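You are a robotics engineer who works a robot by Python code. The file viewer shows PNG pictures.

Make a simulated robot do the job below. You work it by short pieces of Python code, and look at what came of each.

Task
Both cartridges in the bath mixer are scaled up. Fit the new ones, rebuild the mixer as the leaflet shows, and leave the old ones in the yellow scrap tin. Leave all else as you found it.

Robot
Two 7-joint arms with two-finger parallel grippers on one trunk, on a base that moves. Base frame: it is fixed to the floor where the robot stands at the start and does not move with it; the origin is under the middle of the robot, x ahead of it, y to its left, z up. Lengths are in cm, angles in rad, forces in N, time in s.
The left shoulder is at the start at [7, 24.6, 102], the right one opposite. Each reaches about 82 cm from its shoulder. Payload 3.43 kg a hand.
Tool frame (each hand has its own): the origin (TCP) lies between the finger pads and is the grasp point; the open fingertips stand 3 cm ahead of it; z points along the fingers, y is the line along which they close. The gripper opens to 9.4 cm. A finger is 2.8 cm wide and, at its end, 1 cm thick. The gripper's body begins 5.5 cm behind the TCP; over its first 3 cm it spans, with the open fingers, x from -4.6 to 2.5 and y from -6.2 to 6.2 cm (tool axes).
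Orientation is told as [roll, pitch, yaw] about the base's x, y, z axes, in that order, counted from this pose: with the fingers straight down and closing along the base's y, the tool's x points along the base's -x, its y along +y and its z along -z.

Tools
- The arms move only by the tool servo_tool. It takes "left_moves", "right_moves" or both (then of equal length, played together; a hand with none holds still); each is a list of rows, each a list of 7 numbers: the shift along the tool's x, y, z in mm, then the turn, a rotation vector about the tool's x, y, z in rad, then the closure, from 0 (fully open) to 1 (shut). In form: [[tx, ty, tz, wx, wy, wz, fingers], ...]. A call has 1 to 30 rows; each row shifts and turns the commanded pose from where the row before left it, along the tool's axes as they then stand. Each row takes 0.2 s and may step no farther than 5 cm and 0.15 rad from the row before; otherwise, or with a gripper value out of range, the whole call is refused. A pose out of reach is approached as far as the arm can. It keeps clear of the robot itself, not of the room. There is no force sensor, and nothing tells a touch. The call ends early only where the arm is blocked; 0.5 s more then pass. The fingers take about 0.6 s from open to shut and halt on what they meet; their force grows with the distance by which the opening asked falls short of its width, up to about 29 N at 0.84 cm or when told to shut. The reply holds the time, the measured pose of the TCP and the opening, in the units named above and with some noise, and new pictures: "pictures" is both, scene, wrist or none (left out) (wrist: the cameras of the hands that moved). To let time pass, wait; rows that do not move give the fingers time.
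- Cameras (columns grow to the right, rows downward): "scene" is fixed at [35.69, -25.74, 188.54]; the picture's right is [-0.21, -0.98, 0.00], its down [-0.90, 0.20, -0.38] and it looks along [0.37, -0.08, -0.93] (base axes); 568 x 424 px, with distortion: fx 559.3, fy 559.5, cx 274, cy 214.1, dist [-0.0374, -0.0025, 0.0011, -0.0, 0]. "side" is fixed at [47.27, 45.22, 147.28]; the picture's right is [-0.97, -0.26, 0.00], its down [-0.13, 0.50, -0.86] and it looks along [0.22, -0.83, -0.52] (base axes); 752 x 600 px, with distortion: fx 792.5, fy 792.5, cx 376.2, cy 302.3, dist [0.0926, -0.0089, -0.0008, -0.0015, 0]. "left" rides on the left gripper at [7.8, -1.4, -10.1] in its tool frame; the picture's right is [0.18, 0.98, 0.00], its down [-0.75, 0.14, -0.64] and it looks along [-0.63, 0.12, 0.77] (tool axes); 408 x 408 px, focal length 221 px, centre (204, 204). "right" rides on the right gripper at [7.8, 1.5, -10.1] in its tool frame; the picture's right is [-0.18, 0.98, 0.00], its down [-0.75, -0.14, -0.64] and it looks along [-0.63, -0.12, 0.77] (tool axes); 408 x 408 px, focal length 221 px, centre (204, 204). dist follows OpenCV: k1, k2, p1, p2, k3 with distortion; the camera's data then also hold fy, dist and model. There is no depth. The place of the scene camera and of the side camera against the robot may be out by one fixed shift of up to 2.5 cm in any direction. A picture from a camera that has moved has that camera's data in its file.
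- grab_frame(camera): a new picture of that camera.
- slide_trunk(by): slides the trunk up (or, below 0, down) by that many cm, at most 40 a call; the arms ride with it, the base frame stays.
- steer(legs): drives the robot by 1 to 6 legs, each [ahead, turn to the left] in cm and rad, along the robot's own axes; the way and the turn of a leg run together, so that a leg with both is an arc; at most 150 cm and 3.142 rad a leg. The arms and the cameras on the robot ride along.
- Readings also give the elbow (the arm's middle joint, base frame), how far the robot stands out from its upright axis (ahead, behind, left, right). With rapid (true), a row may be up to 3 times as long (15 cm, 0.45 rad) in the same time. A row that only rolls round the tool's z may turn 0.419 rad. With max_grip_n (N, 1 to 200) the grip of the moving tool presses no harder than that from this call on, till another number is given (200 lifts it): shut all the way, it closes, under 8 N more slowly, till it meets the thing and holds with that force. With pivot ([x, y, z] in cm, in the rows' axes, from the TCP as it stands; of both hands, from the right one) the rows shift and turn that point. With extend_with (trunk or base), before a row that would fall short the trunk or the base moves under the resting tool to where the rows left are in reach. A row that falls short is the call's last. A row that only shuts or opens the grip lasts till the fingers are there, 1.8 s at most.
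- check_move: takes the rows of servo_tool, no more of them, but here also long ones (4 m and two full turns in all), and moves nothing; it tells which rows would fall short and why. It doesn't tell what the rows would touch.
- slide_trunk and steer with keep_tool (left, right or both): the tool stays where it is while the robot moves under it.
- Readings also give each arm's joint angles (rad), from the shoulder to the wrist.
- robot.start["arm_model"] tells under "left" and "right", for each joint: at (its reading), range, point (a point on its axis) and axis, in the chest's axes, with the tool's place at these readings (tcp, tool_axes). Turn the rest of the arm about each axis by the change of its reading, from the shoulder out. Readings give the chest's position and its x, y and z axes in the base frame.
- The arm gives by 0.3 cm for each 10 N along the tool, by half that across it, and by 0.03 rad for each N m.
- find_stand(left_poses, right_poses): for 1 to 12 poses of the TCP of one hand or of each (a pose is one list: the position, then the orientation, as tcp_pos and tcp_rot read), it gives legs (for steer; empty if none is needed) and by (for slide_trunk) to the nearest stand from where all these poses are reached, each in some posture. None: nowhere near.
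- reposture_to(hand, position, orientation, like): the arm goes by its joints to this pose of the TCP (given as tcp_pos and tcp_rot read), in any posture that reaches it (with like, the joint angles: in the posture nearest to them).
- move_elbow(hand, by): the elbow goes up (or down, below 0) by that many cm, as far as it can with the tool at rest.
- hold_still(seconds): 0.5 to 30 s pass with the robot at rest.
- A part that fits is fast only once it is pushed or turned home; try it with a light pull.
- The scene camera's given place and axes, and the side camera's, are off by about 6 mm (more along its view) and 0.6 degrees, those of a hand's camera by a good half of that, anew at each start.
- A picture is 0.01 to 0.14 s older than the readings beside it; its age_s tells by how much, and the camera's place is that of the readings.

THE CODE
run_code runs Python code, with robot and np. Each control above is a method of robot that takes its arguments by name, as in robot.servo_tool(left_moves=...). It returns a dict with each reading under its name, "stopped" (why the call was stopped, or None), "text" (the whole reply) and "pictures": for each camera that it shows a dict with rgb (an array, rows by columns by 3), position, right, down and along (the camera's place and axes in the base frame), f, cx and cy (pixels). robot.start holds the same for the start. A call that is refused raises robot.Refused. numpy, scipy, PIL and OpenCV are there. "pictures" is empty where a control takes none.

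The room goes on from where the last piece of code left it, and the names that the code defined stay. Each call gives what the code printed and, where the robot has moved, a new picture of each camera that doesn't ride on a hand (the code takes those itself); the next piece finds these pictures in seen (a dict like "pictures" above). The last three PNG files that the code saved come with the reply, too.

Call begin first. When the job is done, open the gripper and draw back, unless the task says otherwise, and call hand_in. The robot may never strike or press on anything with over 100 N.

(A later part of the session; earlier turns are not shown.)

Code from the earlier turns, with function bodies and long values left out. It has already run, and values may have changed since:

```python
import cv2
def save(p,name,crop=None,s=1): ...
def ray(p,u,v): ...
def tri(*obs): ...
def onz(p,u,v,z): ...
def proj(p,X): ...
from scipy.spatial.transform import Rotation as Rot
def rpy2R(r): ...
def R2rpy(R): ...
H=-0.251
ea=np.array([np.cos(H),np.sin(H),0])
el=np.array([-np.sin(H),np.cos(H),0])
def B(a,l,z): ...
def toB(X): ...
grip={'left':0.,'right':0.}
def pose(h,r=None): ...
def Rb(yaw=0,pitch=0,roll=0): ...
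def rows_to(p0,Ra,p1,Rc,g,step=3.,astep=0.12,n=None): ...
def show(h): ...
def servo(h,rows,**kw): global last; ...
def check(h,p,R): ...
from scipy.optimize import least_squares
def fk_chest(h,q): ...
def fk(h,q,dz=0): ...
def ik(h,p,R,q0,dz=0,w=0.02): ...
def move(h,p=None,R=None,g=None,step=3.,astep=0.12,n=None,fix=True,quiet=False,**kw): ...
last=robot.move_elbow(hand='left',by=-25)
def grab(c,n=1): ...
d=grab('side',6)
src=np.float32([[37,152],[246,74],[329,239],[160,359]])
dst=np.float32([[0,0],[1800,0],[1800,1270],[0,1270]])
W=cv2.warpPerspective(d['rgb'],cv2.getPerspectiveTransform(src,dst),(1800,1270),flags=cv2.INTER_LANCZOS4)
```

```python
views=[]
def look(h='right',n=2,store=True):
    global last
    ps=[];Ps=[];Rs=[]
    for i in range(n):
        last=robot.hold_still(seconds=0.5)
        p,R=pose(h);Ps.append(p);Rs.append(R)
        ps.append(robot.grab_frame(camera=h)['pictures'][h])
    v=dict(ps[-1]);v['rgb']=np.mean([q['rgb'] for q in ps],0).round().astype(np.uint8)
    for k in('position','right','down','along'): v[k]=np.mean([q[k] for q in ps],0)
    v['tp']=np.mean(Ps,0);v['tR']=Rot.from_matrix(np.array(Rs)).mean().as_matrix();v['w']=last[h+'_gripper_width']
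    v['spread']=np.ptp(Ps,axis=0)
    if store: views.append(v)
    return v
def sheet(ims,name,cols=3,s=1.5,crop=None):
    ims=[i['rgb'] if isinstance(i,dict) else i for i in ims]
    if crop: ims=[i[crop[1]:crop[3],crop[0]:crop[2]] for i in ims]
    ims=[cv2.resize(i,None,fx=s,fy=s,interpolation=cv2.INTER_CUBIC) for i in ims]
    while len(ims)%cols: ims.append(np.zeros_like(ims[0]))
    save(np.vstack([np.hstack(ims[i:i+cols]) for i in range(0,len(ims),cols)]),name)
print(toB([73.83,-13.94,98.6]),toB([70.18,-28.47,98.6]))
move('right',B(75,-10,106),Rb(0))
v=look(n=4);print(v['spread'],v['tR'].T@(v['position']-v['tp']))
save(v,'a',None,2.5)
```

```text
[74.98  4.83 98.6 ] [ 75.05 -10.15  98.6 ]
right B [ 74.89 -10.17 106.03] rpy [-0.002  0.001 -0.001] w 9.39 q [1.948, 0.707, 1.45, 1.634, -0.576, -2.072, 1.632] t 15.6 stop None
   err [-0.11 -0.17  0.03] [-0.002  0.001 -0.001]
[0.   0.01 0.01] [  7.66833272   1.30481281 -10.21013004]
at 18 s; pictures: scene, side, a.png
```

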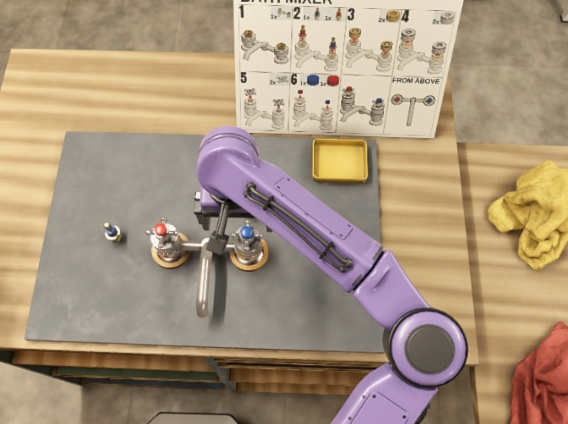

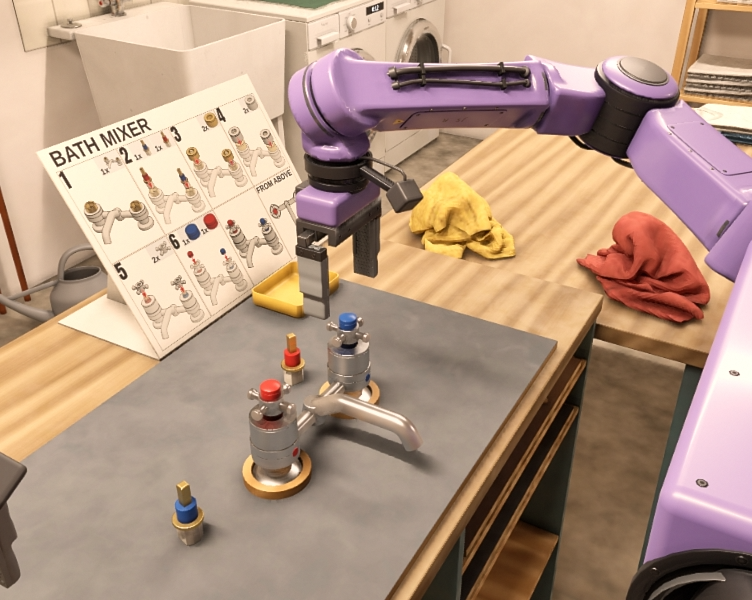

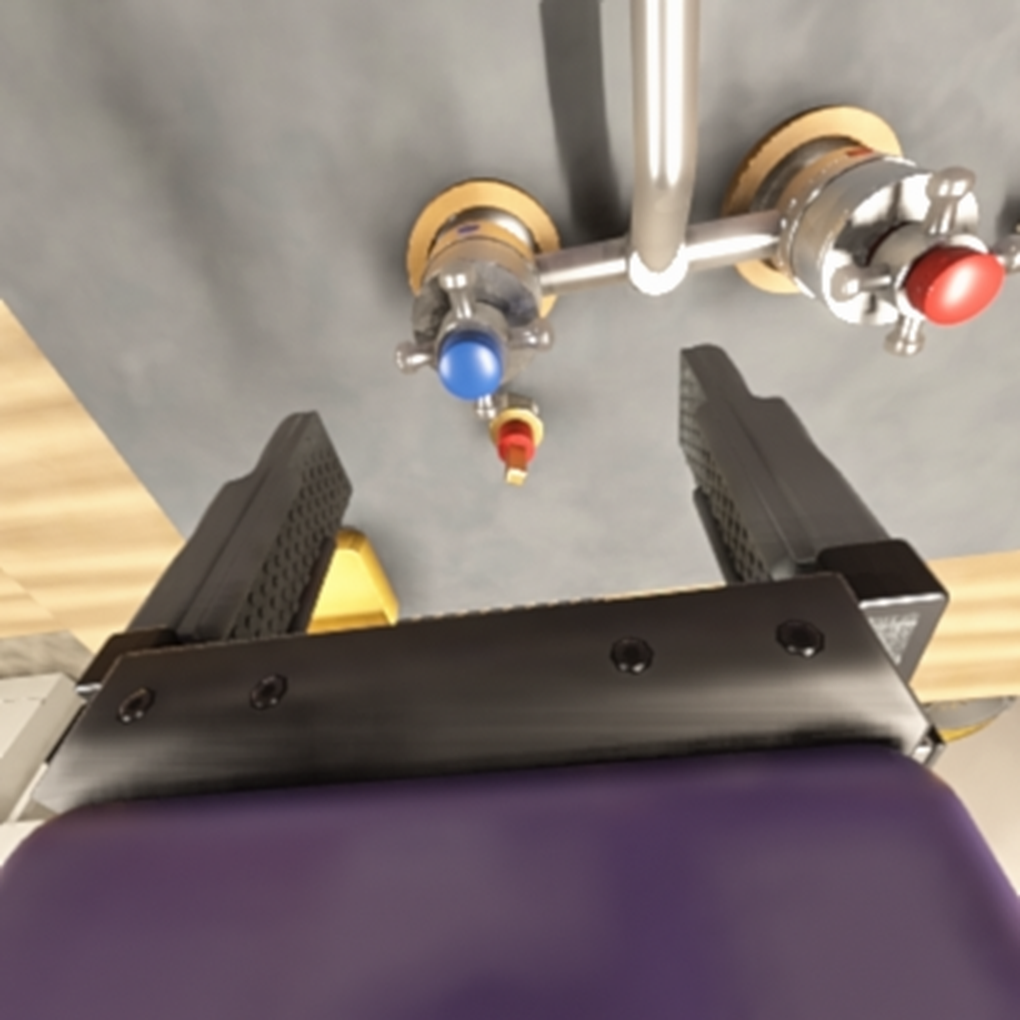

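```python
for (a,l,z,yw) in [(75,-10,103.5,-0.8),(75,-10,103.5,0.8),(75,-10,103.5,1.57),(75,-10,103.5,2.4),(75,-10,103.5,3.14),(75,-3,110,1.57),(75,4.9,103.5,1.57),(75,4.9,103.5,0.7),(75,4.9,103.5,0),(75,4.9,103.5,-0.8),(78,-3,112,0)]:
    move('right',B(a,l,z),Rb(yw))
    v=look(n=2);print('   cam',(v['tR'].T@(v['position']-v['tp'])).round(2),v['spread'])
sheet(views,'a',4,1.2,(0,0,408,280))
```

```text
right B [ 75.13  -9.9  103.42] rpy [ 0.001  0.007 -0.799] w 9.39 q [2.025, 0.689, 1.29, 1.649, -0.611, -1.901, 2.323] t 19.5 stop None
   err [ 0.13  0.1  -0.08] [0.007 0.003 0.001]
   cam [  7.87   1.41 -10.22] [0. 0. 0.]
right B [ 74.82  -9.86 103.42] rpy [-0.002  0.     0.791] w 9.39 q [1.749, 0.721, 1.63, 1.669, -0.674, -2.152, 0.925] t 23.8 stop None
   err [-0.18  0.14 -0.08] [-0.002 -0.001 -0.009]
   cam [  7.66   1.38 -10.13] [0. 0. 0.]
right B [ 75.04 -10.11 103.71] rpy [-3.000e-03  1.000e-03  1.577e+00] w 9.39 q [1.628, 0.709, 1.791, 1.662, -0.667, -2.295, 0.232] t 26.8 stop None
   err [ 0.04 -0.11  0.21] [-0.002 -0.003  0.007]
   cam [ 7.81  1.51 -9.89] [0. 0. 0.]
right B [ 75.03  -9.94 103.39] rpy [ 1.000e-03 -4.000e-03  2.404e+00] w 9.39 q [1.508, 0.679, 1.941, 1.658, -0.646, -2.445, -0.487] t 29.6 stop None
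   err [ 0.03  0.06 -0.11] [0.003 0.003 0.004]
   cam [  7.85   1.55 -10.06] [0. 0. 0.]
right B [ 74.93 -10.22 103.58] rpy [ 2.000e-03 -4.000e-03  3.141e+00] w 9.39 q [1.47, 0.675, 1.972, 1.667, -0.651, -2.477, -1.201] t 32.4 stop None
   err [-0.07 -0.22  0.08] [-0.001  0.004  0.001]
   cam [ 7.77  1.25 -9.94] [0.01 0.01 0.01]
right B [ 75.14  -2.86 109.94] rpy [-1.00e-03  3.00e-03  1.57e+00] w 9.39 q [1.932, 0.485, 1.553, 1.485, -0.504, -2.173, 0.22] t 36.7 stop None
   err [ 0.14  0.14 -0.06] [-0.003 -0.     0.   ]
   cam [  7.7    1.52 -10.22] [0.01 0.01 0.01]
right B [ 74.92   4.87 103.65] rpy [-0.002  0.002  1.57 ] w 9.39 q [1.822, 0.298, 1.541, 1.421, -0.667, -2.026, 0.237] t 39.0 stop None
   err [-0.08 -0.03  0.15] [-0.002 -0.001  0.   ]
   cam [  7.9    1.6  -10.08] [0.01 0.02 0.01]
right B [ 75.09   4.95 103.31] rpy [-0.004  0.005  0.702] w 9.39 q [1.955, 0.269, 1.36, 1.405, -0.597, -1.868, 0.986] t 41.9 stop None
   err [ 0.09  0.05 -0.19] [-0.006  0.003  0.002]
   cam [  7.72   1.57 -10.12] [0.01 0.   0.  ]
right B [ 74.98   4.82 103.51] rpy [-0.001  0.    -0.005] w 9.39 q [2.084, 0.243, 1.199, 1.414, -0.506, -1.733, 1.581] t 44.6 stop None
   err [-0.02 -0.08  0.01] [-0.001  0.    -0.005]
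   cam [  7.83   1.49 -10.02] [0.   0.   0.01]
right B [ 74.92   4.8  103.4 ] rpy [-0.001  0.002 -0.798] w 9.39 q [2.224, 0.171, 1.011, 1.41, -0.372, -1.593, 2.238] t 47.6 stop None
   err [-0.08 -0.1  -0.1 ] [0.001 0.002 0.002]
   cam [  7.9    1.46 -10.2 ] [0. 0. 0.]
right B [ 78.05  -2.98 111.93] rpy [ 0.003 -0.006  0.002] w 9.39 q [2.197, 0.361, 1.196, 1.293, -0.333, -1.976, 1.489] t 50.5 stop None
   err [ 0.05  0.02 -0.07] [ 0.001 -0.007  0.002]
   cam [  7.91   1.49 -10.21] [0.01 0.02 0.  ]
at 52 s; pictures: scene, side, a.png
```

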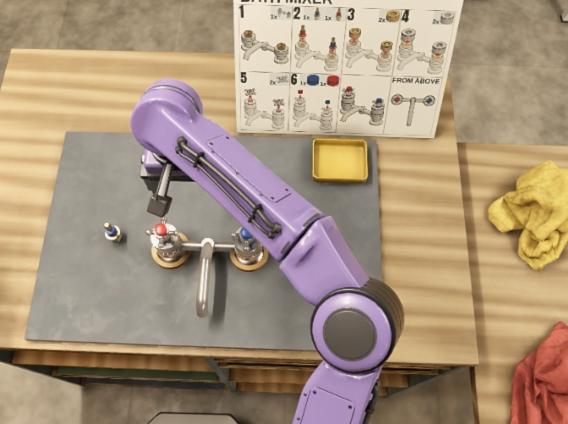

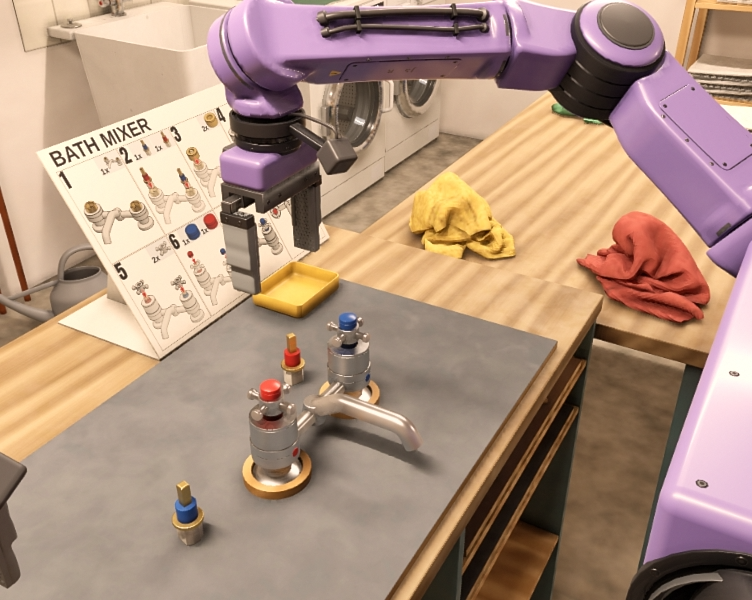

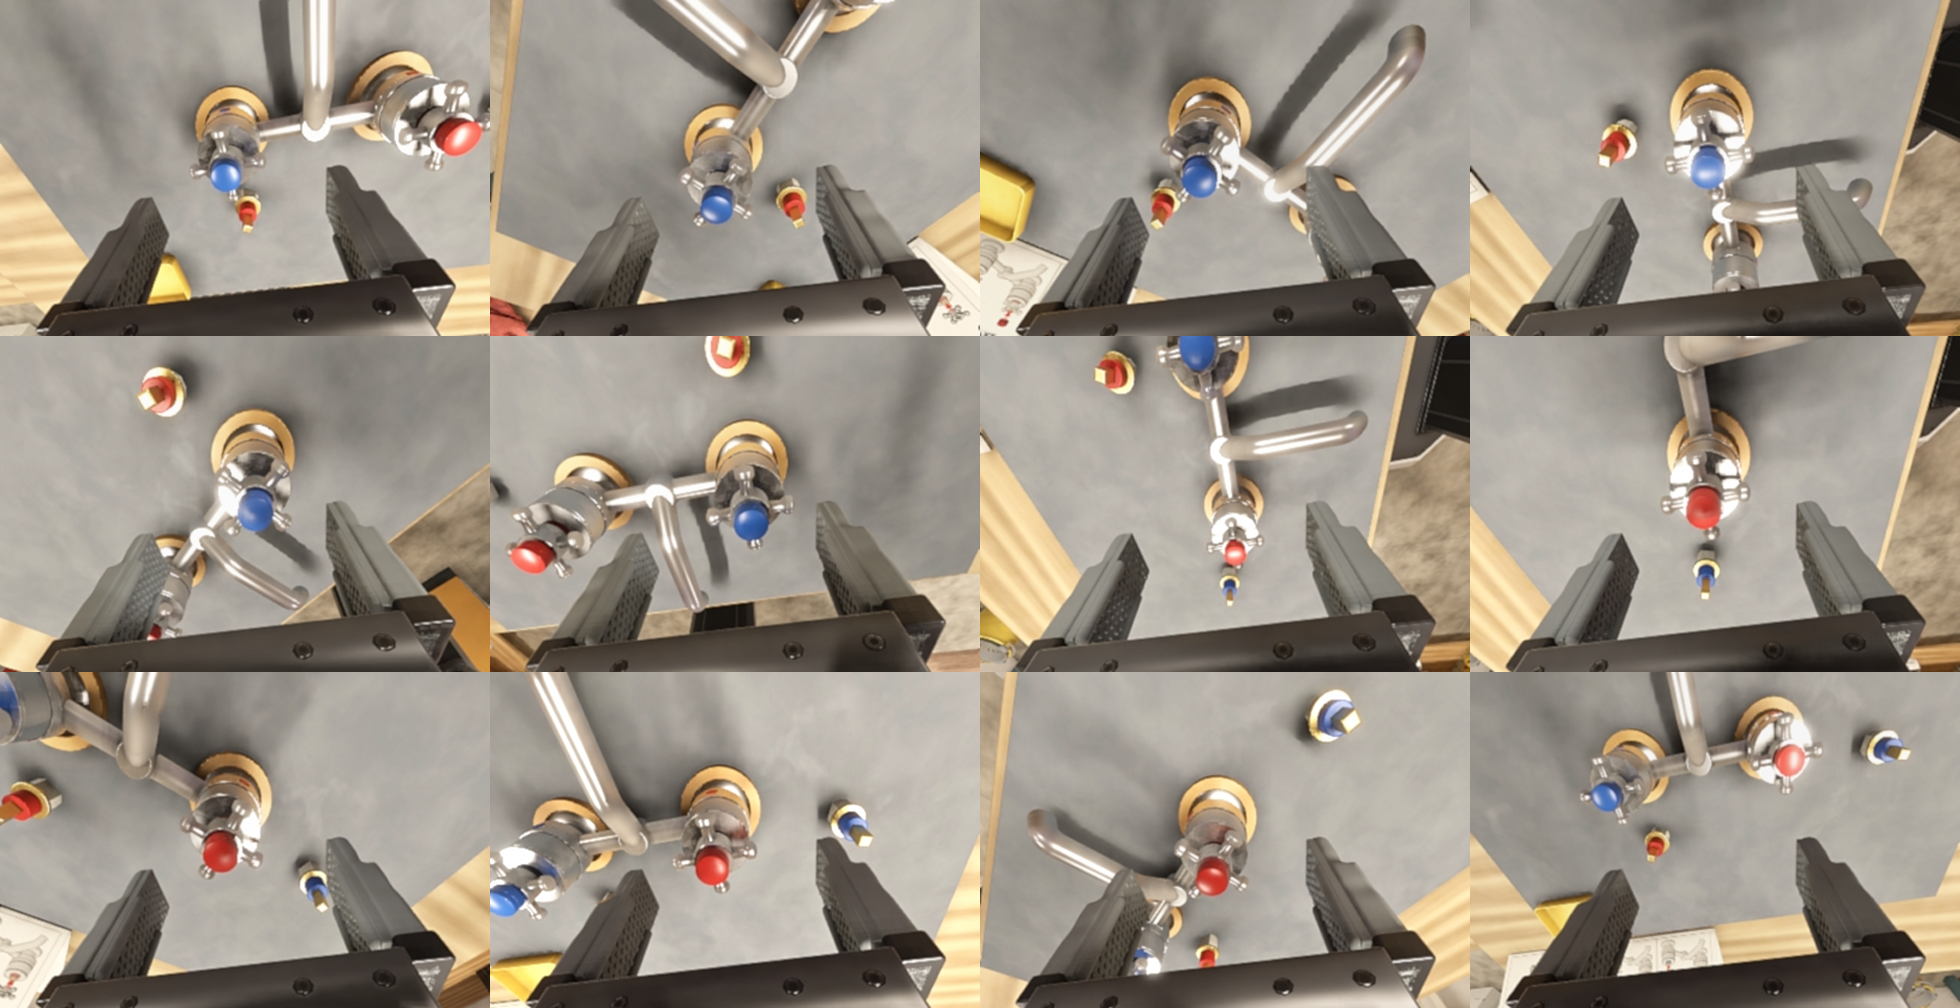

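```python
def cam_tool(v):
    Rc=np.array([v['right'],v['down'],v['along']]).T
    U,_,Vt=np.linalg.svd(Rc);return U@Vt
Rct=Rot.from_matrix(np.array([v['tR'].T@cam_tool(v) for v in views])).mean().as_matrix()
pct=np.mean([v['tR'].T@(v['position']-v['tp']) for v in views],0)
print(Rct.round(4),pct)
for v in views:
    Rt=cam_tool(v)@Rct.T;print(toB(v['position']-Rt@np.array([7.8,1.5,-10.1])),(R2rpy(Rt)-[0,0,H]).round(3),'|',toB(v['tp']),(R2rpy(v['tR'])-[0,0,H]).round(3))
def colmap(rgb,col):
    f=rgb.astype(float)
    if col=='blue': return (f[...,2]-f[...,0])/(f.sum(2)/3+40)
    return (f[...,0]-f[...,1])/(f.sum(2)/3+40)-0.8*np.clip(f[...,1]-f[...,2],0,None)/(f.sum(2)/3+40)
def blob(v,col,X,rad=1.8,thr=None,U=4):
    uv=proj(v,X)[0];dist=(np.array(X)-v['position'])@v['along'];r=int(rad*v['f']/dist*1.3)+3
    u0,v0=int(uv[0])-r,int(uv[1])-r
    h,w=v['rgb'].shape[:2]
    if uv[0]<12 or uv[1]<12 or uv[0]>w-12 or uv[1]>h-12: return None
    u0=max(u0,0);v0=max(v0,0)
    sub=cv2.resize(v['rgb'][v0:v0+2*r,u0:u0+2*r],None,fx=U,fy=U,interpolation=cv2.INTER_CUBIC)
    m=(colmap(sub,col)>(thr or 0.28)).astype(np.uint8)
    cs,_=cv2.findContours(m,cv2.RETR_EXTERNAL,cv2.CHAIN_APPROX_NONE)
    if not cs: return None
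    c=cv2.convexHull(max(cs,key=cv2.contourArea))[:,0].astype(float)
    return (c+.5)/U-.5+[u0,v0]
ims=[];obs=[]
for i,v in enumerate(views):
    for col,X in(('blue',B(74.5,-10.5,98)),('red',B(74.6,4.5,98))):
        c=blob(v,col,X)
        if c is None: continue
        m=c.mean(0).astype(int);im=cv2.resize(np.pad(v['rgb'],((30,30),(30,30),(0,0)))[m[1]:m[1]+60,m[0]:m[0]+60],None,fx=5,fy=5,interpolation=cv2.INTER_CUBIC)
        cv2.polylines(im,[((c-m+30+.5)*5).astype(np.int32)],True,(0,255,0),1);cv2.putText(im,str(len(obs)),(5,20),0,.7,(255,255,0),2);ims.append(im);obs.append((i,col,c))
sheet(ims,'a',6,1)
```

```text
[[-0.1841 -0.7536 -0.631 ]
 [ 0.9829 -0.1412 -0.1182]
 [-0.     -0.642   0.7667]] [  7.79917539   1.46144967 -10.10755201]
[ 75.04 -10.37 106.16] [-0.002  0.001 -0.002] | [ 74.92 -10.18 106.05] [-0.002  0.    -0.002]
[ 74.99  -9.9  103.57] [-0.001  0.005 -0.795] | [ 75.11  -9.88 103.45] [ 0.     0.005 -0.795]
[ 75.05  -9.88 103.46] [-0.004  0.001  0.79 ] | [ 74.87  -9.87 103.44] [-0.004  0.     0.791]
[ 75.   -10.08 103.56] [-0.000e+00 -1.000e-03  1.577e+00] | [ 75.04 -10.09 103.75] [-3.000e-03  1.000e-03  1.578e+00]
[ 75.06 -10.   103.33] [-1.0e-03 -2.0e-03  2.4e+00] | [ 75.04  -9.93 103.38] [ 0.    -0.003  2.401]
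[ 74.88  -9.96 103.43] [ 2.000e-03 -4.000e-03  3.138e+00] | [ 74.91 -10.23 103.6 ] [ 2.000e-03 -4.000e-03  3.139e+00]
[ 75.09  -2.78 110.04] [-2.000e-03  1.000e-03  1.572e+00] | [ 75.13  -2.86 109.94] [-0.002  0.     1.57 ]
[ 74.8    4.78 103.59] [-3.000e-03  1.000e-03  1.571e+00] | [ 74.91   4.88 103.62] [-0.002  0.     1.57 ]
[ 75.11   5.05 103.34] [-0.005  0.004  0.705] | [ 75.09   4.95 103.31] [-0.003  0.004  0.704]
[ 74.95   4.8  103.41] [ 0.001  0.    -0.002] | [ 74.99   4.81 103.48] [ 0.001  0.    -0.003]
[ 74.85   4.86 103.48] [-0.     0.002 -0.796] | [ 74.94   4.8  103.38] [-0.002  0.002 -0.796]
[ 77.95  -3.   112.07] [ 0.002 -0.006 -0.003] | [ 78.04  -2.98 111.95] [ 0.001 -0.004  0.   ]
at 52 s; pictures: a.png
```

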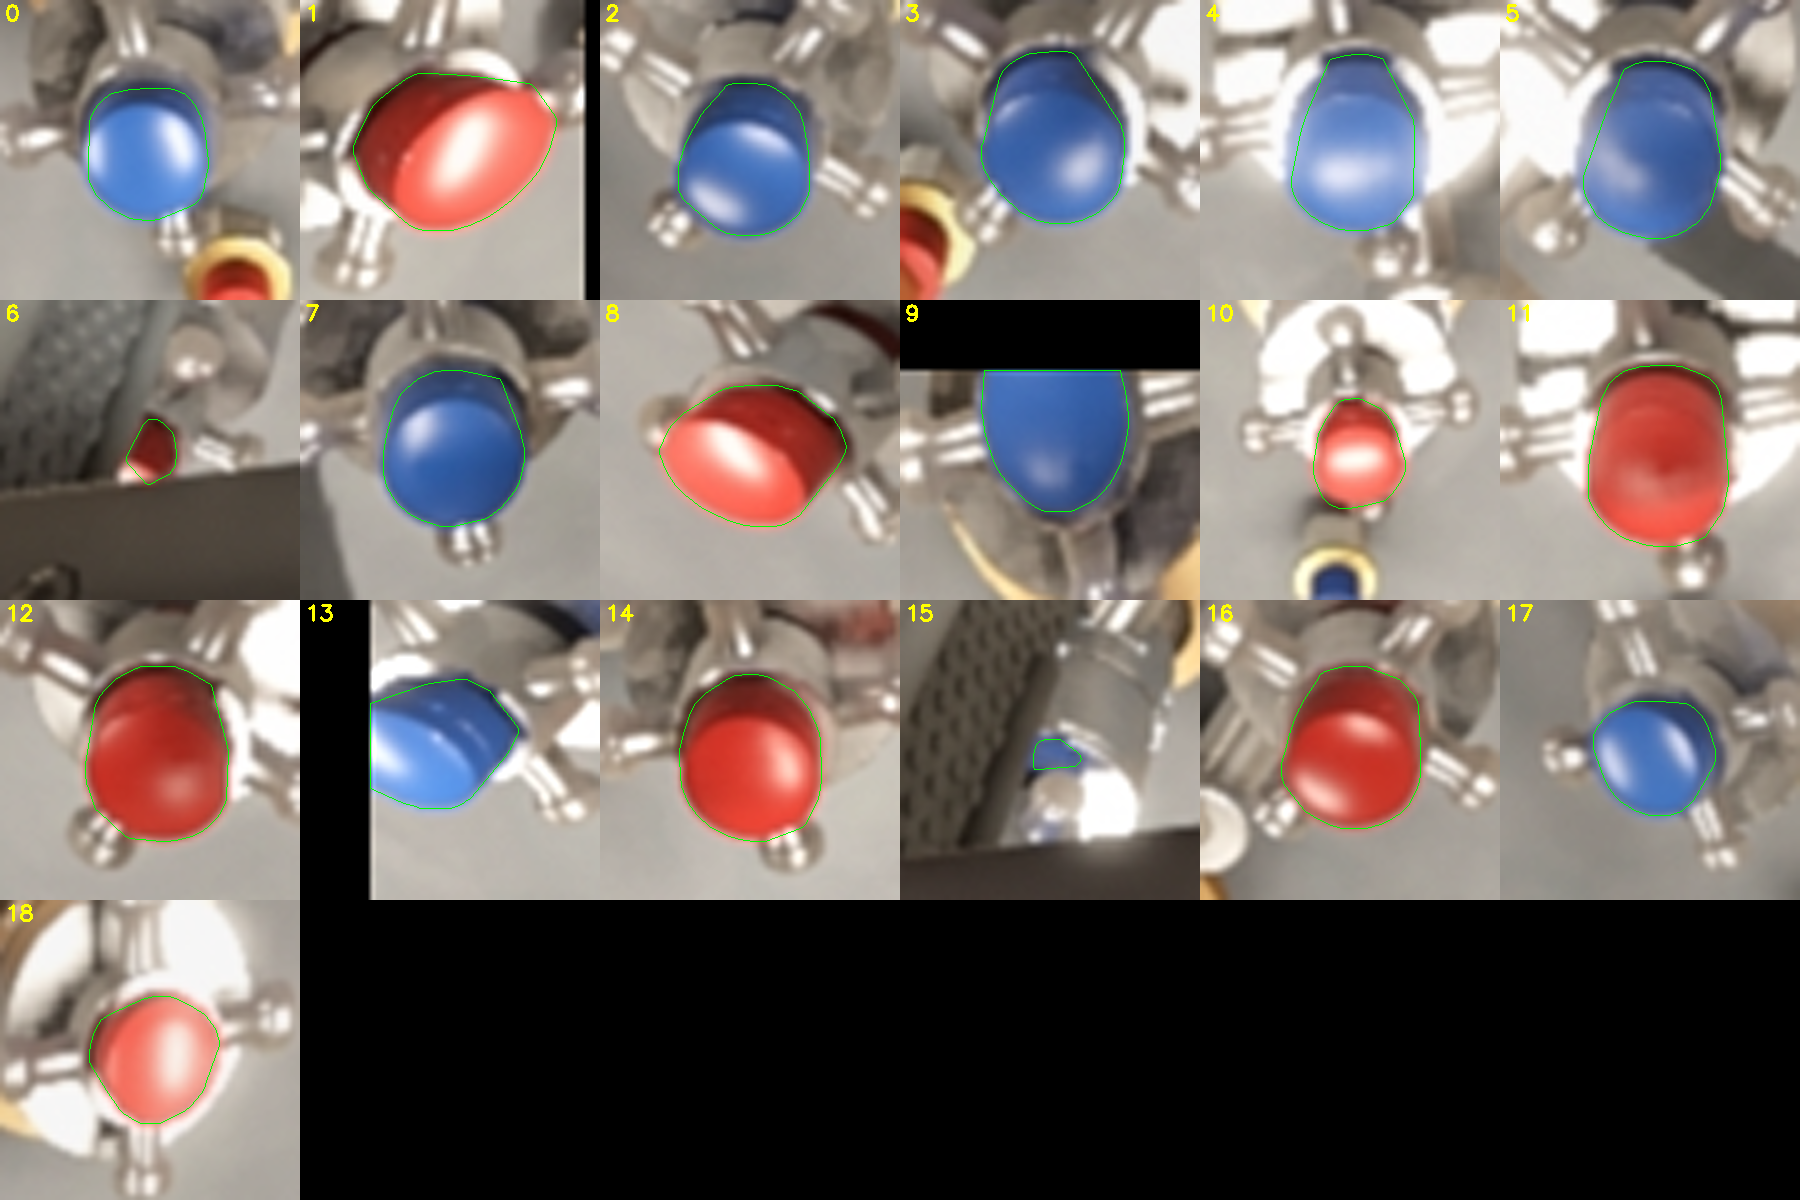

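```python
good=[o for k,o in enumerate(obs) if k not in(6,9,13,15)]
pc0=np.array([7.8,1.5,-10.1])
def toolpose(v,src='cam'):
    if src=='tcp': return v['tp'],v['tR']
    Rt=cam_tool(v)@Rct.T;p=v['position']-Rt@pct
    if src=='cam': return p,Rt
    return (p+v['tp'])/2,Rt
def camfix(v,x,src='cam'):
    p,Rt=toolpose(v,src);Rc=Rt@Rct@Rot.from_rotvec(x[3:6]).as_matrix()
    w=dict(v);w['position']=p+Rt@(pct+x[:3]);w['right'],w['down'],w['along']=Rc.T;w['cx']=w['cy']=203.5;return w
th=np.linspace(0,2*np.pi,48,endpoint=False);circ=np.c_[np.cos(th),np.sin(th),0*th]
dirs=np.c_[np.cos(th),np.sin(th)][::3]
def cyl(c,r,z0,z1): return np.vstack([circ*r+[c[0],c[1],z0],circ*r+[c[0],c[1],z1]])
def res(x,src):
    out=[]
    for i,col,c in good:
        w=camfix(views[i],x,src);ctr=x[6:8] if col=='blue' else x[8:10]
        r=x[12] if col=='blue' else x[13]
        uv=proj(w,cyl(ctr,r,x[10],x[11]))
        out+=list((uv@dirs.T).max(0)-(c@dirs.T).max(0))
    return np.r_[out,x[:3]/.3,x[3:6]/.006]
for src in('tcp','cam','mix'):
    x0=np.r_[np.zeros(6),B(74.5,-10.5,0)[:2],B(74.6,4.5,0)[:2],97.5,98.5,1,1]
    s=least_squares(res,x0,args=(src,),loss='soft_l1',f_scale=0.7)
    x=s.x;print(src,np.sqrt(np.mean(s.fun**2)).round(3),x[:6].round(4),toB([*x[6:8],0]),toB([*x[8:10],0]),x[10:].round(2))
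    rr=s.fun[:-6].reshape(-1,16);print((rr@dirs/8).round(1).T)
```

```text
tcp 1.021 [-0.1733  0.3952 -0.1296  0.0066 -0.0113 -0.0021] [ 74.96 -11.37   0.  ] [75.09  3.6   0.  ] [98.14 99.53  0.97  1.01]
[[-0.7 -0.9 -0.5  0.5  0.8 -0.1 -1.8 -0.2  1.3  0.   0.9  0.1  0.3 -0.1
   0.9]
 [-0.3 -0.1  0.7  0.7  0.1 -0.8 -0.7 -0.2 -0.2 -1.6  0.8 -0.   0.6 -0.2
  -0.6]]
cam 1.027 [-0.1084  0.3038 -0.0079  0.0077 -0.0018 -0.0111] [ 74.98 -11.41   0.  ] [75.02  3.65  0.  ] [97.95 99.32  0.97  1.02]
[[ 0.2 -0.3  0.2  0.7 -1.1 -1.   1.3 -0.2  0.1 -0.5  0.5 -0.2 -0.5 -0.1
   0.5]
 [-1.9 -0.7  1.1 -1.   1.2  0.5 -0.5 -0.4 -0.4  1.1 -0.4  0.1  0.3  0.1
   0.5]]
mix 0.854 [-0.1585  0.3479 -0.0697  0.008  -0.0068 -0.0068] [ 74.97 -11.39   0.  ] [75.06  3.62  0.  ] [98.04 99.43  0.97  1.02]
[[-0.2 -0.6 -0.2  0.6 -0.2 -0.4 -0.2 -0.2  0.7 -0.3  0.7 -0.1 -0.2 -0.2
   0.6]
 [-1.1 -0.4  0.9 -0.2  0.5 -0.2 -0.6 -0.3 -0.1 -0.3  0.2  0.1  0.5 -0.1
  -0.2]]
at 52 s; pictures: none, as the robot has not moved
```

```python
XC=x[:6].copy();BLUE=np.r_[x[6:8],0];RED=np.r_[x[8:10],0]
def est(h='right'):
    p,R=pose(h);v=robot.grab_frame(camera=h)['pictures'][h];Rt=cam_tool(v)@Rct.T
    return p,v['position']-Rt@pct,fk(h,last[h+'_joint angles'])[0]
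move('right',B(75,-5,108),Rb(0))
for i in range(12):
    s=1 if i%2==0 else -1
    servo('right',[[0,0,-10*s,0,0,0,0],[0,0,10*s,0,0,0,0]])
    print([toB(e) for e in est()],(np.array(last['right_tcp_rot'])-[0,0,H]).round(3),last['chest position'],last['clock'])
```

```text
right B [ 74.91  -4.84 108.12] rpy [ 0.002 -0.001 -0.002] w 9.39 q [2.187, 0.511, 1.189, 1.552, -0.449, -1.864, 1.527] t 52.5 stop None
   err [-0.09  0.16  0.12] [ 0.002 -0.001 -0.002]
[array([ 74.95,  -4.98, 108.  ]), array([ 74.84,  -5.05, 107.96]), array([ 74.8 ,  -5.07, 107.98])] [-0.001 -0.001 -0.003] [23.9, -0.08, 112.09] 53.3
[array([ 74.94,  -4.95, 108.02]), array([ 74.83,  -4.98, 108.03]), array([ 74.92,  -4.75, 107.98])] [ 0.001 -0.003 -0.003] [24.06, 0.13, 111.89] 54.1
[array([ 74.91,  -4.95, 108.07]), array([ 74.8 ,  -4.98, 108.07]), array([ 74.87,  -4.76, 108.01])] [ 0.001 -0.001 -0.003] [24.1, 0.09, 111.89] 55.0
[array([ 74.94,  -4.87, 108.16]), array([ 74.92,  -4.85, 108.11]), array([ 74.87,  -4.72, 108.  ])] [-0.001 -0.003 -0.003] [24.06, 0.14, 111.89] 55.8
[array([ 74.95,  -4.81, 108.15]), array([ 75.  ,  -5.01, 108.17]), array([ 74.96,  -4.91, 108.17])] [ 0.001 -0.001 -0.003] [24.08, -0.02, 112.09] 56.6
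[array([ 74.87,  -4.77, 108.13]), array([ 75.01,  -4.88, 108.16]), array([ 74.85,  -4.92, 108.21])] [-0.001 -0.003 -0.003] [23.99, -0.01, 112.17] 57.4
[array([ 75.05,  -4.78, 108.  ]), array([ 75.  ,  -4.83, 107.95]), array([ 74.91,  -4.88, 108.19])] [-0.001 -0.001 -0.003] [24.02, -0.05, 112.17] 58.3
[array([ 74.94,  -4.87, 108.09]), array([ 74.79,  -4.87, 108.28]), array([ 74.84,  -4.88, 108.23])] [ 0.001 -0.003 -0.003] [24.0, -0.02, 112.17] 59.2
[array([ 74.89,  -4.98, 108.19]), array([ 74.9 ,  -4.95, 108.  ]), array([ 74.9,  -5.1, 108.2])] [-0.001 -0.001 -0.003] [24.02, -0.16, 112.09] 60.1
[array([ 74.77,  -4.87, 108.22]), array([ 74.86,  -5.02, 108.16]), array([ 74.76,  -5.1 , 108.14])] [-0.001 -0.003 -0.003] [23.97, -0.11, 112.09] 61.0
[array([ 74.85,  -4.93, 108.1 ]), array([ 74.89,  -4.97, 108.16]), array([ 74.83,  -5.  , 108.17])] [ 0.001 -0.001 -0.003] [24.02, -0.15, 112.1] 61.9
[array([ 74.89,  -4.89, 108.08]), array([ 74.93,  -4.92, 108.15]), array([ 74.82,  -4.86, 107.97])] [ 0.001 -0.003 -0.003] [23.98, 0.0, 111.96] 62.7
at 63 s; pictures: scene, side
```

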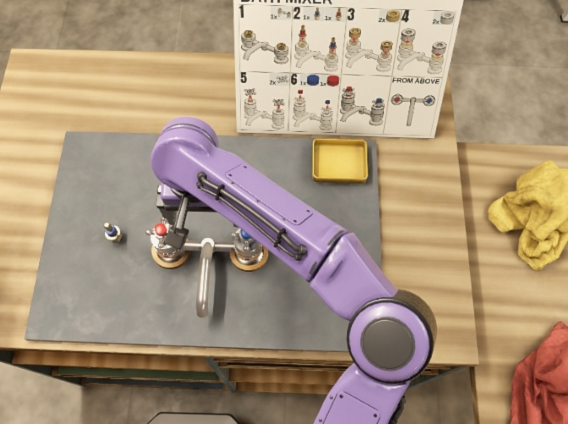

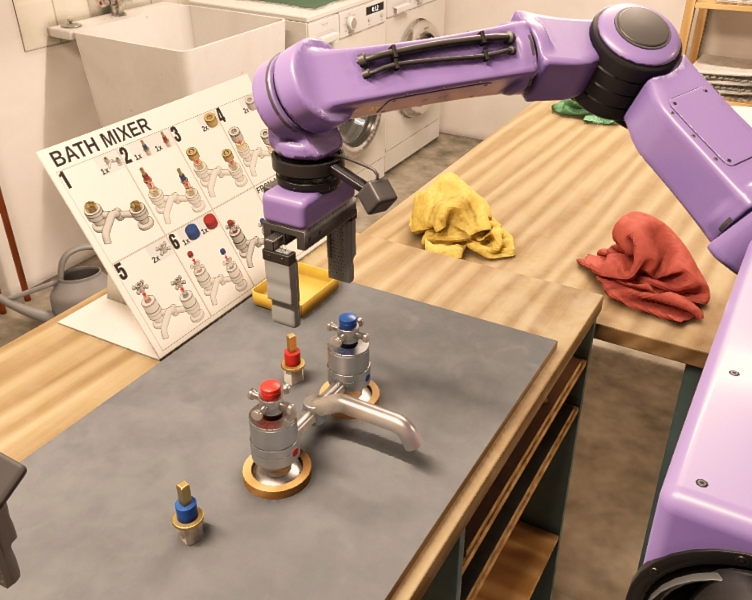

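```python
CH_P=np.array([24.02,-0.02,112.04]);CH_R=Rot.from_euler('z',-0.2465).as_matrix()
print(last['chest axes'])
def fkq(h='right',q=None):
    p,R,_=fk_chest(h,q or last[h+'_joint angles']);return CH_R@p+CH_P,CH_R@R
cmd={'right':[B(74.90,-4.91,108.10),rpy2R([0,-0.002,H-0.003])],'left':list(pose('left'))}
LOG=[]
def go(p=None,R=None,g=None,h='right',step=3.,astep=0.12,n=None,quiet=False,pad=0,**kw):
    p0,Ra=cmd[h]
    p=p0 if p is None else np.array(p,float);R=Ra if R is None else R
    if g is not None: grip[h]=g
    dv=Rot.from_matrix(Ra.T@R).as_rotvec()
    rows=rows_to(p0,Ra,p,R,grip[h],step,astep,n)+[[0,0,0,0,0,0,grip[h]]]*pad
    servo(h,rows,**kw)
    cmd[h]=[p.copy(),R.copy()]
    if last['stopped']: print('!!! stopped; resync needed',last['text'])
    pm,Rm=pose(h);pf,Rf=fkq(h)
    LOG.append((h,p.copy(),R.copy(),pm,Rm,pf,Rf,grip[h]))
    if not quiet: rep(h)
    return last
def rep(h='right'):
    p,R=cmd[h];pm,Rm=pose(h);pf,Rf=fkq(h)
    rv=lambda A:(lambda v:np.array([v@ea,v@el,v[2]]).round(3))(Rot.from_matrix(A@R.T).as_rotvec())
    print(h[0],'cmd',toB(p),'yaw %.3f'%(R2rpy(R)[2]-H),'| tcp-',toB(pm-p),'fk-',toB(pf-p),rv(Rf),'w',last[h+'_gripper_width'],'q7',last[h+'_joint angles'][6],'t',last['clock'])
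def snap(h='right',n=2,store=False):
    v=grab(h,n);v['tp'],v['tR']=cmd[h][0].copy(),cmd[h][1].copy();v['fk']=fkq(h);v['w']=last[h+'_gripper_width']
    if store: views2.append(v)
    return v
views2=[]
for (a,l,z,yw) in [(75,3.6,103.2,-0.8),(75,3.6,103.2,0),(75,3.6,103.2,0.8),(75,3.6,103.2,1.57),(75,3.6,103.2,2.4),(75,3.6,103.2,3.14),(75,-4,112,3.14),(75,-11.4,103.2,3.14),(75,-11.4,103.2,2.4),(75,-11.4,103.2,1.57),(75,-11.4,103.2,0.8),(75,-11.4,103.2,0),(75,-11.4,103.2,-0.8),(79,-4,112,0),(73,-4,104,0)]:
    go(B(a,l,z),Rb(yw),pad=2);snap(store=True)
```

```text
[[0.9699, -0.2434, 0.0003], [0.2434, 0.9699, -0.0003], [-0.0002, 0.0003, 1.0]]
r cmd [ 75.    3.6 103.2] yaw -0.800 | tcp- [ 0.05 -0.04  0.09] fk- [-0.05 -0.07  0.03] [-0.003  0.005 -0.001] w 9.39 q7 2.251 t 64.7
r cmd [ 75.    3.6 103.2] yaw 0.000 | tcp- [0.05 0.04 0.01] fk- [ 0.04 -0.06  0.2 ] [-0.     0.003  0.   ] w 9.39 q7 1.576 t 66.5
r cmd [ 75.    3.6 103.2] yaw 0.800 | tcp- [ 0.06  0.03 -0.02] fk- [ 0.01 -0.02 -0.19] [ 0.001  0.005 -0.001] w 9.39 q7 0.892 t 68.4
r cmd [ 75.    3.6 103.2] yaw 1.570 | tcp- [-0.01  0.09 -0.05] fk- [-0.04  0.02 -0.11] [0.006 0.006 0.001] w 9.39 q7 0.223 t 70.3
r cmd [ 75.    3.6 103.2] yaw 2.400 | tcp- [-0.03  0.07 -0.04] fk- [-0.04 -0.05 -0.07] [0.003 0.006 0.003] w 9.39 q7 -0.483 t 72.2
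r cmd [ 75.    3.6 103.2] yaw 3.140 | tcp- [0.01 0.06 0.  ] fk- [-0.01 -0.03  0.18] [ 0.002  0.005 -0.003] w 9.39 q7 -1.093 t 74.1
r cmd [ 75.  -4. 112.] yaw 3.140 | tcp- [-0.03  0.24 -0.01] fk- [-0.09  0.05 -0.06] [ 0.002  0.004 -0.005] w 9.39 q7 -1.126 t 75.8
r cmd [ 75.  -11.4 103.2] yaw 3.140 | tcp- [-0.14  0.02  0.02] fk- [-0.24 -0.01 -0.06] [ 0.002  0.004 -0.006] w 9.39 q7 -1.3 t 77.2
r cmd [ 75.  -11.4 103.2] yaw 2.400 | tcp- [ 0.07  0.08 -0.02] fk- [-0.01 -0.05  0.22] [ 0.003  0.001 -0.003] w 9.39 q7 -0.658 t 79.5
r cmd [ 75.  -11.4 103.2] yaw 1.570 | tcp- [0.03 0.11 0.  ] fk- [-0.08  0.04  0.37] [ 0.004 -0.001 -0.006] w 9.39 q7 0.072 t 81.3
r cmd [ 75.  -11.4 103.2] yaw 0.800 | tcp- [ 0.02  0.11 -0.04] fk- [-0.08 -0.06 -0.05] [ 0.     0.002 -0.005] w 9.39 q7 0.756 t 83.2
r cmd [ 75.  -11.4 103.2] yaw 0.000 | tcp- [-0.02 -0.05 -0.05] fk- [-0.11 -0.01 -0.02] [ 0.001  0.003 -0.003] w 9.39 q7 1.464 t 85.1
r cmd [ 75.  -11.4 103.2] yaw -0.800 | tcp- [-0.02 -0.1  -0.02] fk- [-0.11 -0.04 -0.04] [-0.002  0.003 -0.   ] w 9.39 q7 2.157 t 87.1
r cmd [ 79.  -4. 112.] yaw 0.000 | tcp- [-0.02 -0.07 -0.11] fk- [-0.06 -0.12 -0.16] [ 0.003  0.004 -0.   ] w 9.39 q7 1.508 t 89.1
r cmd [ 73.  -4. 104.] yaw 0.000 | tcp- [-0.15  0.2  -0.09] fk- [-0.15  0.16 -0.09] [0.005 0.002 0.   ] w 9.39 q7 1.604 t 90.4
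at 90 s; pictures: scene, side
```

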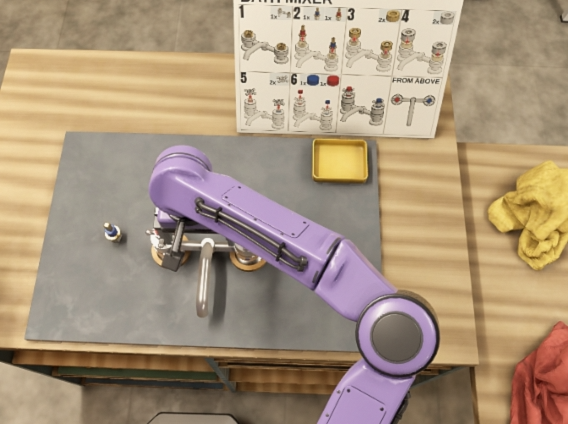

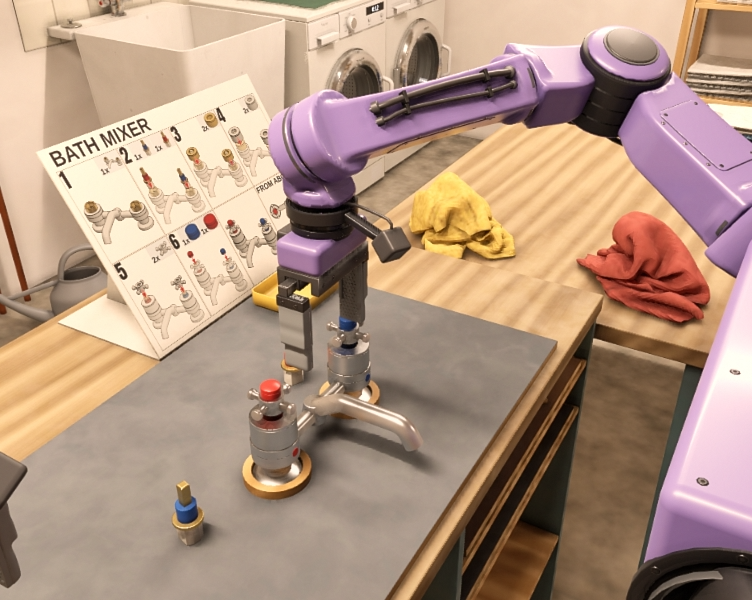

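```python
ims=[];obs2=[]
for i,v in enumerate(views2):
    w=camfix(v,XC,'tcp')
    for col,X in(('blue',BLUE+[0,0,98.8]),('red',RED+[0,0,98.8])):
        uv=proj(w,X)[0]
        if uv[0]<24 or uv[0]>384 or uv[1]<24 or uv[1]>215: continue
        c=blob(w,col,X,rad=1.4,thr=0.22)
        if c is None: continue
        m=c.mean(0).astype(int);im=cv2.resize(np.pad(v['rgb'],((30,30),(30,30),(0,0)))[m[1]:m[1]+60,m[0]:m[0]+60],None,fx=5,fy=5,interpolation=cv2.INTER_CUBIC)
        cv2.polylines(im,[((c-m+30+.5)*5).astype(np.int32)],True,(0,255,0),1);cv2.putText(im,str(len(obs2)),(5,20),0,.7,(255,255,0),2);ims.append(im);obs2.append((i,col,c))
sheet(ims,'a',6,1)
```

```text
at 90 s; pictures: a.png
```

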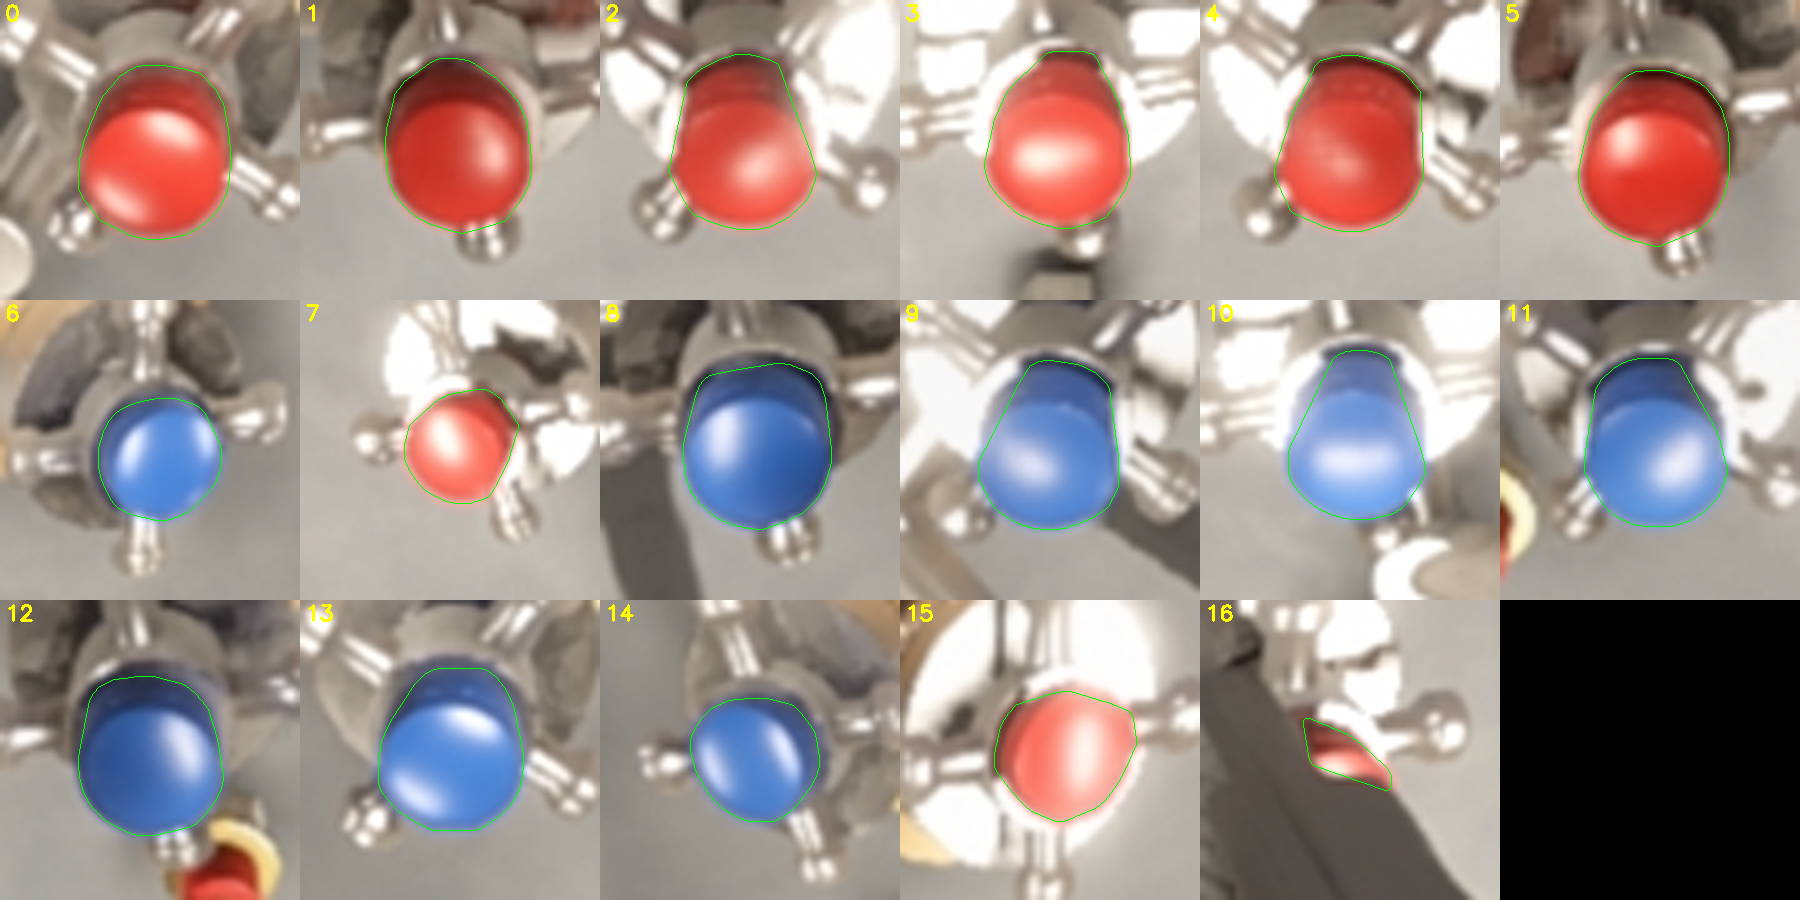

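```python
from scipy.ndimage import map_coordinates
ALL=[(v,'mix') for v in views]+[(v,'tcp') for v in views2]
good2=[(o[0]+len(views),o[1],o[2]) for k,o in enumerate(obs2) if k!=16]+good
NR=B(83,-11.1,0);NB=B(77.3,14.7,0)
ims=[];obs3=[]
for i,(v,src) in enumerate(ALL):
    w=camfix(v,XC,src)
    for col,X in(('blue',NB+[0,0,91.5]),('red',NR+[0,0,91.5])):
        uv=proj(w,X)[0]
        if (X-w['position'])@w['along']<0 or uv[0]<24 or uv[0]>384 or uv[1]<24 or uv[1]>215: continue
        c=blob(w,col,X,rad=1.4,thr=0.25)
        if c is None: continue
        m=c.mean(0).astype(int);im=cv2.resize(np.pad(v['rgb'],((30,30),(30,30),(0,0)))[m[1]:m[1]+60,m[0]:m[0]+60],None,fx=5,fy=5,interpolation=cv2.INTER_CUBIC)
        cv2.polylines(im,[((c-m+30+.5)*5).astype(np.int32)],True,(0,255,0),1);cv2.putText(im,str(len(obs3)),(5,20),0,.7,(255,255,0),2);ims.append(im);obs3.append((i,col,c))
sheet(ims,'a',6,1)
```

```text
at 90 s; pictures: a.png
```

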